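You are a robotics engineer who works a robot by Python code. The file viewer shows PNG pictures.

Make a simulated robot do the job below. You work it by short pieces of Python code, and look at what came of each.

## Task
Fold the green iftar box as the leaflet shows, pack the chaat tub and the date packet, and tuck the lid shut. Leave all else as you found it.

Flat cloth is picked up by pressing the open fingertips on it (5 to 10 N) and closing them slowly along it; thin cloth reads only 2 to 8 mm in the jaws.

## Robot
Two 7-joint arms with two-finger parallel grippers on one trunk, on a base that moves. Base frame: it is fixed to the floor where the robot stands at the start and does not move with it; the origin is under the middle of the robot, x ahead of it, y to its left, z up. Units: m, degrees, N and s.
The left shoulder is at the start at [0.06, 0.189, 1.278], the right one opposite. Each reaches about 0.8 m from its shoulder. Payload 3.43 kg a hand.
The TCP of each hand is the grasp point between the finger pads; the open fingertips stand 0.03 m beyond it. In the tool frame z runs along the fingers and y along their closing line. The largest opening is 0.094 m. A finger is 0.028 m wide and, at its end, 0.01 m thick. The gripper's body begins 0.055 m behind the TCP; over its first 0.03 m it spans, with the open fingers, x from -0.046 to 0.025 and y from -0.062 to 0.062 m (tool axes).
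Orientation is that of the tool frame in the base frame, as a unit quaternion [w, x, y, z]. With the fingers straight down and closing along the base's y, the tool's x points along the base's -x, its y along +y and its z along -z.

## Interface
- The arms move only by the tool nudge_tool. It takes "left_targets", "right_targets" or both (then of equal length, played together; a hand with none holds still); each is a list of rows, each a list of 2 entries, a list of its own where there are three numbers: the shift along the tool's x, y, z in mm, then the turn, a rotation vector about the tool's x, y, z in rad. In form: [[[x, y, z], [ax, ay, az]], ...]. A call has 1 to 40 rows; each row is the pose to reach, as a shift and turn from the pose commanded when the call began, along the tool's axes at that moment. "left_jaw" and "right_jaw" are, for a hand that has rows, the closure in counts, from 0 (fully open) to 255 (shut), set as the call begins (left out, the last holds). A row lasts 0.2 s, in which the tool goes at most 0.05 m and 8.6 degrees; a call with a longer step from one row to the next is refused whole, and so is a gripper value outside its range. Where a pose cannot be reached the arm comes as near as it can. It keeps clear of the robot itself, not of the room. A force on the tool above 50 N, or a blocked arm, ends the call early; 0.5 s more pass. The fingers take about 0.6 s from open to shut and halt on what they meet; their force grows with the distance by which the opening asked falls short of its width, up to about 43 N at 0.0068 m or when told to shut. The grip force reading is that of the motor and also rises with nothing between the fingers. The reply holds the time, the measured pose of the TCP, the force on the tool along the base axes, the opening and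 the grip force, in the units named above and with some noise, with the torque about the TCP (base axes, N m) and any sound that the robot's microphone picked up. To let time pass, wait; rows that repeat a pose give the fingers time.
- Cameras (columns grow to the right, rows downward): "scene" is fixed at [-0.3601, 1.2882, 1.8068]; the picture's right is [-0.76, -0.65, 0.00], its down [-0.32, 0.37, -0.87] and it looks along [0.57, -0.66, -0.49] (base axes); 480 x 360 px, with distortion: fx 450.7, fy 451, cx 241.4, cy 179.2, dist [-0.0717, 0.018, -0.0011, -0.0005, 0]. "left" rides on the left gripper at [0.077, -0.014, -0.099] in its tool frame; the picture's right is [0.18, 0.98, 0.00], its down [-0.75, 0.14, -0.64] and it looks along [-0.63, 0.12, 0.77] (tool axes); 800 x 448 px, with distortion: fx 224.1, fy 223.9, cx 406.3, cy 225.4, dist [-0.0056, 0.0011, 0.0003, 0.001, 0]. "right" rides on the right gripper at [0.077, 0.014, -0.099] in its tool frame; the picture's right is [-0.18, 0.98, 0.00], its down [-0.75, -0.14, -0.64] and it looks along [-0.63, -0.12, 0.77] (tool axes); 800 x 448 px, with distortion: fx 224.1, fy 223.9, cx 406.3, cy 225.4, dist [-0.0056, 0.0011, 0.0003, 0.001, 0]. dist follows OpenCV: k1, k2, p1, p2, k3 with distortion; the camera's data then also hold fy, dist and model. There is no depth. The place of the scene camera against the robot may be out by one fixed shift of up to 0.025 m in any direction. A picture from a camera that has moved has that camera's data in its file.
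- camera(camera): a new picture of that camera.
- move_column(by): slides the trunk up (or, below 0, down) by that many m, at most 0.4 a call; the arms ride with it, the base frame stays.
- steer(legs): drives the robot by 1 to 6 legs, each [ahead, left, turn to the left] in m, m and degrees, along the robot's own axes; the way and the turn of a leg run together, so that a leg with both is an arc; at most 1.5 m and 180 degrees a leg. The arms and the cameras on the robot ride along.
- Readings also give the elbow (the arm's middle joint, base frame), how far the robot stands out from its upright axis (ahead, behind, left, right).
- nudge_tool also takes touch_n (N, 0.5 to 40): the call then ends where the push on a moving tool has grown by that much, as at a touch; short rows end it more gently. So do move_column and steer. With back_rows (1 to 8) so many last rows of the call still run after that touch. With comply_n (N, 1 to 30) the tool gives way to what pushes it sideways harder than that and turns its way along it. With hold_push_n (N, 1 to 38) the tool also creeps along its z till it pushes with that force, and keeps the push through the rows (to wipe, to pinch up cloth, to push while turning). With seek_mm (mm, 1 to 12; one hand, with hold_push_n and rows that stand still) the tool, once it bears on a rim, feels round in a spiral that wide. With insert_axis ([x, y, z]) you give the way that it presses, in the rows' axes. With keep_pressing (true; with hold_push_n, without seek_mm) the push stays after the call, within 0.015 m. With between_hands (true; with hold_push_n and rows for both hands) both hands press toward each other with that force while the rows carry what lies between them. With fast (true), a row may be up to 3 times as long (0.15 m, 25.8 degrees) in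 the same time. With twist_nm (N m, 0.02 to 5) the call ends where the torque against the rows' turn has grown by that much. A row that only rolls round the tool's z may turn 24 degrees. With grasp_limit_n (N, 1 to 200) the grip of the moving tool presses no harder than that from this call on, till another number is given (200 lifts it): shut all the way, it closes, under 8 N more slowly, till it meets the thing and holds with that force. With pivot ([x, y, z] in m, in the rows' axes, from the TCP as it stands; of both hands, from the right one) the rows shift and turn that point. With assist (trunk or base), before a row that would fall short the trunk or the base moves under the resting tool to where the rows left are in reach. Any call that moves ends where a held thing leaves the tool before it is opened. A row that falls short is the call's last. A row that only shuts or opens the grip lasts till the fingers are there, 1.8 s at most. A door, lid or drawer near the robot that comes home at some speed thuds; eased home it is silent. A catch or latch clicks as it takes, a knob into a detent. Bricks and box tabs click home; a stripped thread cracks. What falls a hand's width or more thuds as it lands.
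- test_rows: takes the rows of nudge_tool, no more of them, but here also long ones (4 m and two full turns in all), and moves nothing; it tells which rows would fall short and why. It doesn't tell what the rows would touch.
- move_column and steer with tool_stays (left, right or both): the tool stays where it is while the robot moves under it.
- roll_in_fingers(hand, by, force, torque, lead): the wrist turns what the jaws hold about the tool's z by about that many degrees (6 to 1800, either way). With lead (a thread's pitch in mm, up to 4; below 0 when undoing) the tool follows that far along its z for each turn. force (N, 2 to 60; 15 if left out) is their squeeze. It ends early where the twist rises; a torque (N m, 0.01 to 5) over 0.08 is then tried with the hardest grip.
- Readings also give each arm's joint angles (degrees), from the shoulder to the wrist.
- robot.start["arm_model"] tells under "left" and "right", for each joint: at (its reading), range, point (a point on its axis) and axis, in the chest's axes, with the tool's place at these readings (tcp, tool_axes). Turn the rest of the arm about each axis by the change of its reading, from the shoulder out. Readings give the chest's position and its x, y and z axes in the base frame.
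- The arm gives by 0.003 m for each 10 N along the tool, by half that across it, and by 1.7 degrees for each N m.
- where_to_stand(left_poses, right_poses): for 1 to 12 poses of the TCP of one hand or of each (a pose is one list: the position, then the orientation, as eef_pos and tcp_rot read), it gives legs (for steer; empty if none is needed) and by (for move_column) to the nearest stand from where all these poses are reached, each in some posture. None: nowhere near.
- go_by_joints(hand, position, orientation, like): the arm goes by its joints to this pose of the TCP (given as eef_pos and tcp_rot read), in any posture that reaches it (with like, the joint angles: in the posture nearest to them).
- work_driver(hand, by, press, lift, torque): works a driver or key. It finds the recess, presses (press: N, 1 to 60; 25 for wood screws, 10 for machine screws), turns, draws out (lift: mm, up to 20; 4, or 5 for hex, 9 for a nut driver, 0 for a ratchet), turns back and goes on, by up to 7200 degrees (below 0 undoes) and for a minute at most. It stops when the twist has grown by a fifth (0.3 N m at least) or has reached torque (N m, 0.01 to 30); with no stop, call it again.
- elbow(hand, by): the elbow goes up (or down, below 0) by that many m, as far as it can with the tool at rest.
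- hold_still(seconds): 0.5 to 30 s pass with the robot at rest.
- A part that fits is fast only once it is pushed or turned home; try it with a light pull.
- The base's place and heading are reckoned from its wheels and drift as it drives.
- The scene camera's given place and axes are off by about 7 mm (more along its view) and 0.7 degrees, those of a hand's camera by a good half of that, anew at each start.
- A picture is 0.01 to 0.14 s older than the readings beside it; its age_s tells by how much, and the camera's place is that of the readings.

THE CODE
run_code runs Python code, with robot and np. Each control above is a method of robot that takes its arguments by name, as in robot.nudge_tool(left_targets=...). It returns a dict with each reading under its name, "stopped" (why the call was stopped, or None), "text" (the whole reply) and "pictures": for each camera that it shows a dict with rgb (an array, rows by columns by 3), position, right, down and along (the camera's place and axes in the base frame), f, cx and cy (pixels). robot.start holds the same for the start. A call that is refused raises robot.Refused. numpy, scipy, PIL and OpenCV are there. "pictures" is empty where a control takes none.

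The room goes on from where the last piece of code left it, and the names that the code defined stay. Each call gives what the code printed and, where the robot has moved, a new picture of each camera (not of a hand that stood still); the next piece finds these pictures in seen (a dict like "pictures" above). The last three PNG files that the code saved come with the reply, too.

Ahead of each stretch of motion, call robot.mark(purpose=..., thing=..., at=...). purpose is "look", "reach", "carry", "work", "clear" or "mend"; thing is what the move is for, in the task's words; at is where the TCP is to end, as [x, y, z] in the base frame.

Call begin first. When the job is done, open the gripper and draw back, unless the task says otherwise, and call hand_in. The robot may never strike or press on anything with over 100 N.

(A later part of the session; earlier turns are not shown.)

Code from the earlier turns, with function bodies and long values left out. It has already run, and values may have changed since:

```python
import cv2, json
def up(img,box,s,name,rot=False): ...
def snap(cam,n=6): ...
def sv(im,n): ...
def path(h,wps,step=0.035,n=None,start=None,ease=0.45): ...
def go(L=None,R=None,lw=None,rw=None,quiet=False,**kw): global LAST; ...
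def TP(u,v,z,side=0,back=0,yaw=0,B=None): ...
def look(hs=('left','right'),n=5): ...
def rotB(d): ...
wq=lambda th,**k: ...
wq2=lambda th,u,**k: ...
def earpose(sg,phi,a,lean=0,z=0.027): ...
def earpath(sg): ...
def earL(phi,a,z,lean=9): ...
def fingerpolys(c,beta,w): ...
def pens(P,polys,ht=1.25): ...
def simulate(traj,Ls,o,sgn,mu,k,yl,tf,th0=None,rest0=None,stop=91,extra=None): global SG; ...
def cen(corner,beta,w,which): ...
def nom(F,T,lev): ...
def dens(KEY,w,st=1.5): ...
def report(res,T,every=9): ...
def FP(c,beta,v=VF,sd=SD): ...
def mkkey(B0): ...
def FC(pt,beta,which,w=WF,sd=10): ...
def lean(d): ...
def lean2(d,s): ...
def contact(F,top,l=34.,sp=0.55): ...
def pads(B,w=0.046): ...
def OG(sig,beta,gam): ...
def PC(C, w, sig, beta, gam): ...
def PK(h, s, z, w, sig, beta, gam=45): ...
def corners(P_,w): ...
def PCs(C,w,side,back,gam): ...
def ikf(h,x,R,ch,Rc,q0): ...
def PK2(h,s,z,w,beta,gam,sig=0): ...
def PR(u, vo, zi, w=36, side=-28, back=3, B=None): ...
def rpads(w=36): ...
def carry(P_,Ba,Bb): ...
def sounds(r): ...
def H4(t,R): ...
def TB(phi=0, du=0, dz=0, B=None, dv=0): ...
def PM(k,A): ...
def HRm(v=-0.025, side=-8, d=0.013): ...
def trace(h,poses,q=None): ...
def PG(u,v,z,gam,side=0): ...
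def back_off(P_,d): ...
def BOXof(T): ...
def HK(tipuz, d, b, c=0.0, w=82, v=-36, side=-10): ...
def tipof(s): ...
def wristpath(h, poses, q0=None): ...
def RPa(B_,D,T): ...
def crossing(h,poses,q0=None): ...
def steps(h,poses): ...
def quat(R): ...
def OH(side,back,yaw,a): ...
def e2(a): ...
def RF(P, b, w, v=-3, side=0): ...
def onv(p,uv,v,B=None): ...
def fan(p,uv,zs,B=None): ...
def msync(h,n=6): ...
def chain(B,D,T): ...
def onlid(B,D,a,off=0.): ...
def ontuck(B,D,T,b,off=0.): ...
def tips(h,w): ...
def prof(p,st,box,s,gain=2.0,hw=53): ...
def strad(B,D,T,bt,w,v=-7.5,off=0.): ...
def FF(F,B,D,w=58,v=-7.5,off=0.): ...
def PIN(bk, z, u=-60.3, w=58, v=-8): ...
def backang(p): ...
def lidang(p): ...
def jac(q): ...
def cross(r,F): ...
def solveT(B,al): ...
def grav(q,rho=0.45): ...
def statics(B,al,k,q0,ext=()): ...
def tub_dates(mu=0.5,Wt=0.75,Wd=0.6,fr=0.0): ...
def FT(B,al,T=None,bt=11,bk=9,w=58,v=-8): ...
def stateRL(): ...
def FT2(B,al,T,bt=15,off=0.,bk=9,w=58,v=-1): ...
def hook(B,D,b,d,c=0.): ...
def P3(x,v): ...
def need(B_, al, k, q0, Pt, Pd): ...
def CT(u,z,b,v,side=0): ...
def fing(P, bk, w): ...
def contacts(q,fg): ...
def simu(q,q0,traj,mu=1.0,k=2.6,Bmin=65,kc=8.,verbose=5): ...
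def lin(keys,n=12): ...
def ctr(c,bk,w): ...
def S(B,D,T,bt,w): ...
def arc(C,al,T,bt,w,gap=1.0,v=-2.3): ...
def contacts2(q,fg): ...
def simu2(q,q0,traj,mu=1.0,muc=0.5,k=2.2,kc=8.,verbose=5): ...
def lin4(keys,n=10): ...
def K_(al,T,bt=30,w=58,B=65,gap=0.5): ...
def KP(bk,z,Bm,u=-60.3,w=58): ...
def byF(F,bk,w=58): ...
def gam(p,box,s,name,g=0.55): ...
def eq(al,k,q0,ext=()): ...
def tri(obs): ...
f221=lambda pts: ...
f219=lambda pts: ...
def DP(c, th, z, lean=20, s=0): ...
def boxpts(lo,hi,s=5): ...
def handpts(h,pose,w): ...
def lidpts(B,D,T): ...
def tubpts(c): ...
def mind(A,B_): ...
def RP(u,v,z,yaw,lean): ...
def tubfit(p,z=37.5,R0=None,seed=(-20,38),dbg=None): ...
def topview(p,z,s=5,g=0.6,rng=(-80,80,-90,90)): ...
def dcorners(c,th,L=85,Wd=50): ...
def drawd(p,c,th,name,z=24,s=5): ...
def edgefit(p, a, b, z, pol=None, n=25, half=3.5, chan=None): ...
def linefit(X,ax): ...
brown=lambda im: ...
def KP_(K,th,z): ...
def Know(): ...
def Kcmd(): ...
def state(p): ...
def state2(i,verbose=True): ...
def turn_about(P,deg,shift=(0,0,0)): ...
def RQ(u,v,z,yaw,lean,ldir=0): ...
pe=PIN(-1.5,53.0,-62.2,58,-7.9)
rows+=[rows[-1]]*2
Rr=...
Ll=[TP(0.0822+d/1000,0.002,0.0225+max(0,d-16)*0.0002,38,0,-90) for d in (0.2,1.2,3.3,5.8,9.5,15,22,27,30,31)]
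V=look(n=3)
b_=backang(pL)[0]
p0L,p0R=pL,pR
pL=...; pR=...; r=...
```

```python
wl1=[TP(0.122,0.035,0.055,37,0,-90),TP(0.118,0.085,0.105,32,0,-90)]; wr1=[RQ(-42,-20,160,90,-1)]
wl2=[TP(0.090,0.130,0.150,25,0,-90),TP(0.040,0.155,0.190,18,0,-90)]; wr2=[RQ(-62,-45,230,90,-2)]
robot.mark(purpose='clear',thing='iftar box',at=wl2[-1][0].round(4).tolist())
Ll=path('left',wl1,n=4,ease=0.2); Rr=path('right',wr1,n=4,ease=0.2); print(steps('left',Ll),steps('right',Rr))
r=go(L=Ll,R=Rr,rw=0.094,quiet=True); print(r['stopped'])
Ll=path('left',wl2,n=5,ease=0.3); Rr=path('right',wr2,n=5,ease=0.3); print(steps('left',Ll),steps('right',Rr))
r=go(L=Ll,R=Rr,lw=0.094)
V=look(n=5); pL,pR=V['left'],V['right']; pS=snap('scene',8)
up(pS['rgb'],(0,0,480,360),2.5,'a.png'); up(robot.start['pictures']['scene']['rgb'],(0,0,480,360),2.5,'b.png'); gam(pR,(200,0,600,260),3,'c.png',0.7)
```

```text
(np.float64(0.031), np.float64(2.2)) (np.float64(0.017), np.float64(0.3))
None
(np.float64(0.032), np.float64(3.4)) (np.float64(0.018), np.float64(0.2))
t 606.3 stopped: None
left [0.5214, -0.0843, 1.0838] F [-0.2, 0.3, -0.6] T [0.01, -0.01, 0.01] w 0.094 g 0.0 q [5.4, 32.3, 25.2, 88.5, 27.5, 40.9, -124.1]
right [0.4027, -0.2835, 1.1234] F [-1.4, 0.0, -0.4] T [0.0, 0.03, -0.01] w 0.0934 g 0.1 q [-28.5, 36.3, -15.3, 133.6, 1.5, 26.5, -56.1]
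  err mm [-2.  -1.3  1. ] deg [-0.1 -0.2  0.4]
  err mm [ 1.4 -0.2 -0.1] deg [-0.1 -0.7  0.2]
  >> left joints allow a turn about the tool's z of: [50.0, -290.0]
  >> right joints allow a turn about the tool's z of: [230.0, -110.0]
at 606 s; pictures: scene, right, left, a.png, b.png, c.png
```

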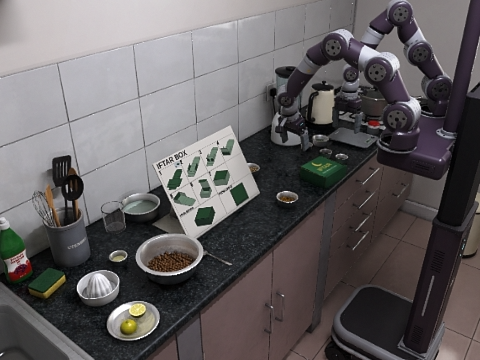

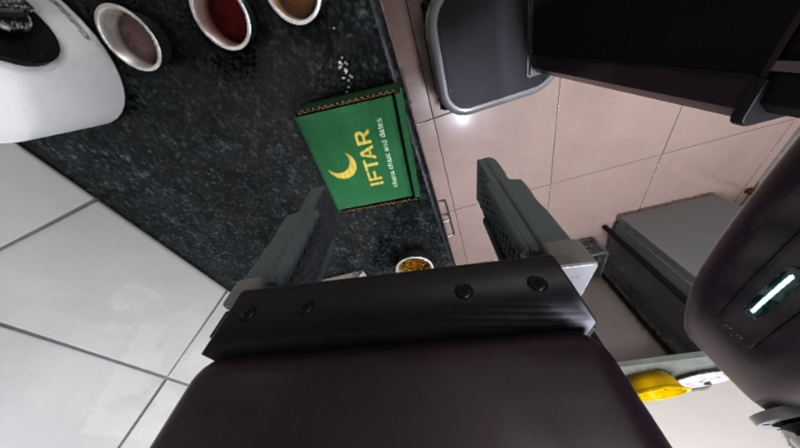

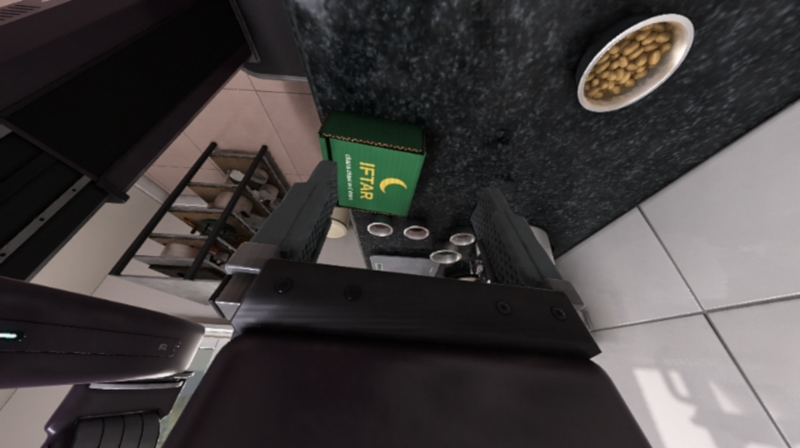

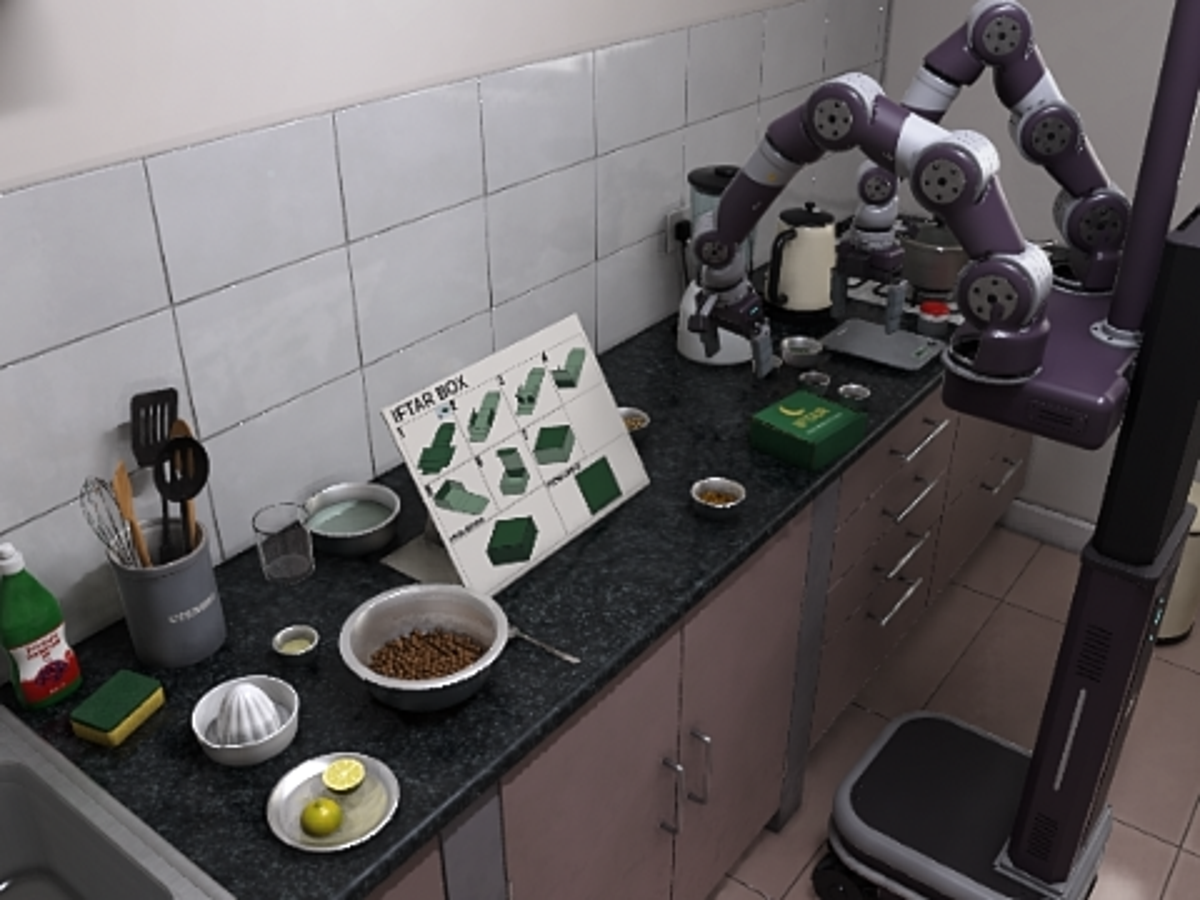

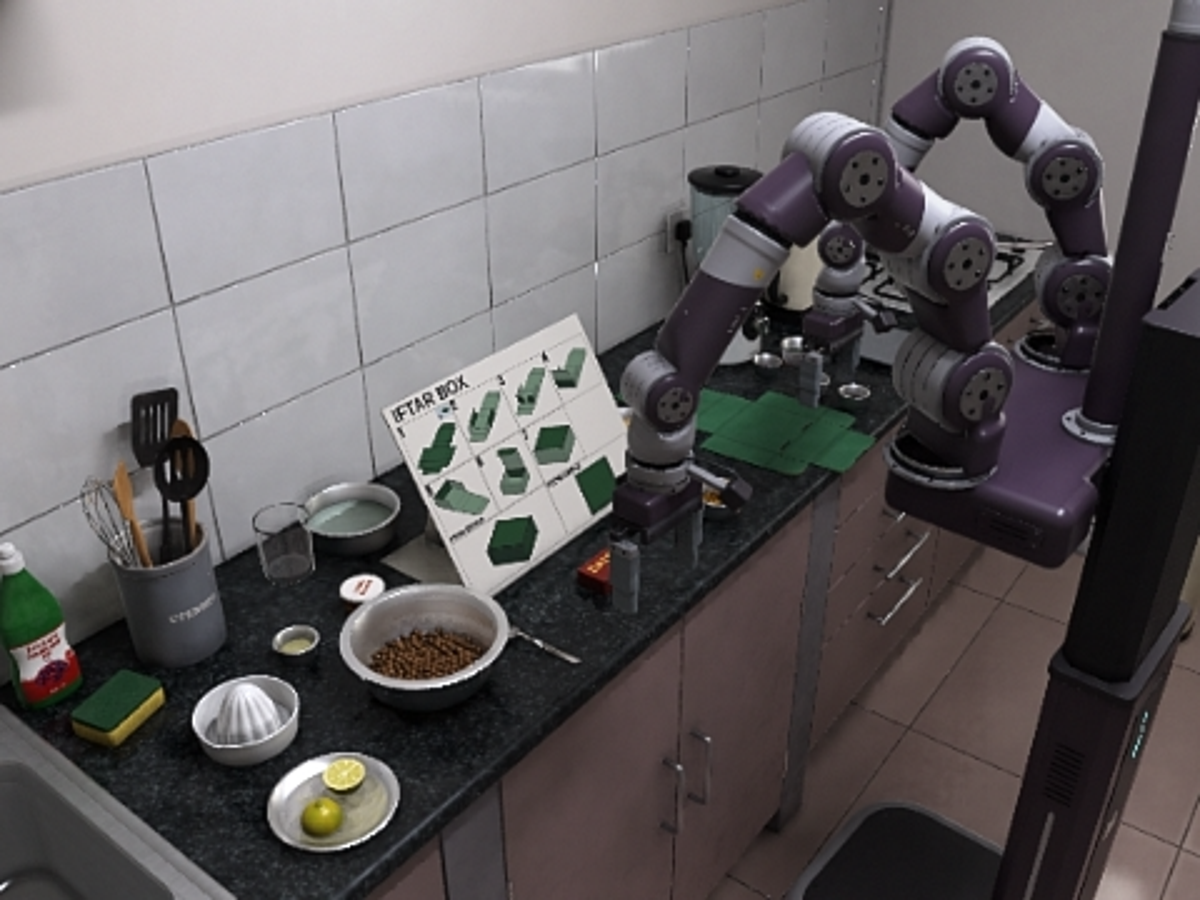

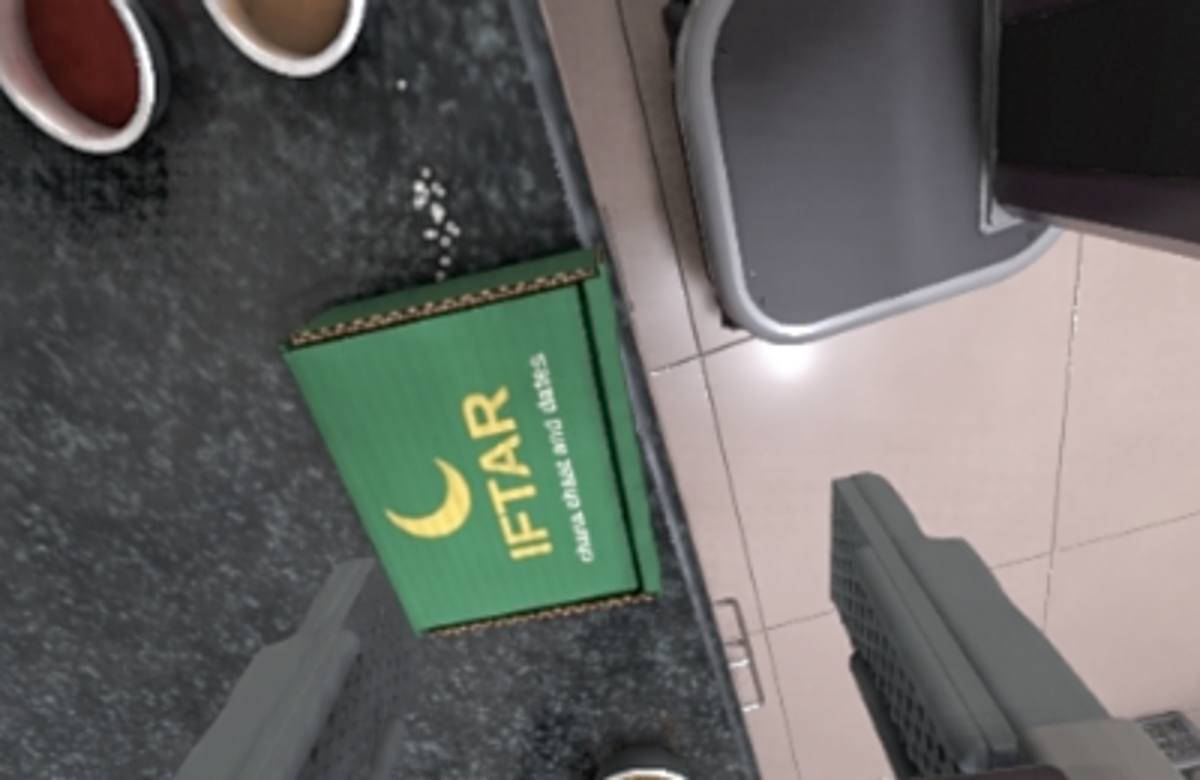

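Request:
hand_in()

```text
Handed in.
```

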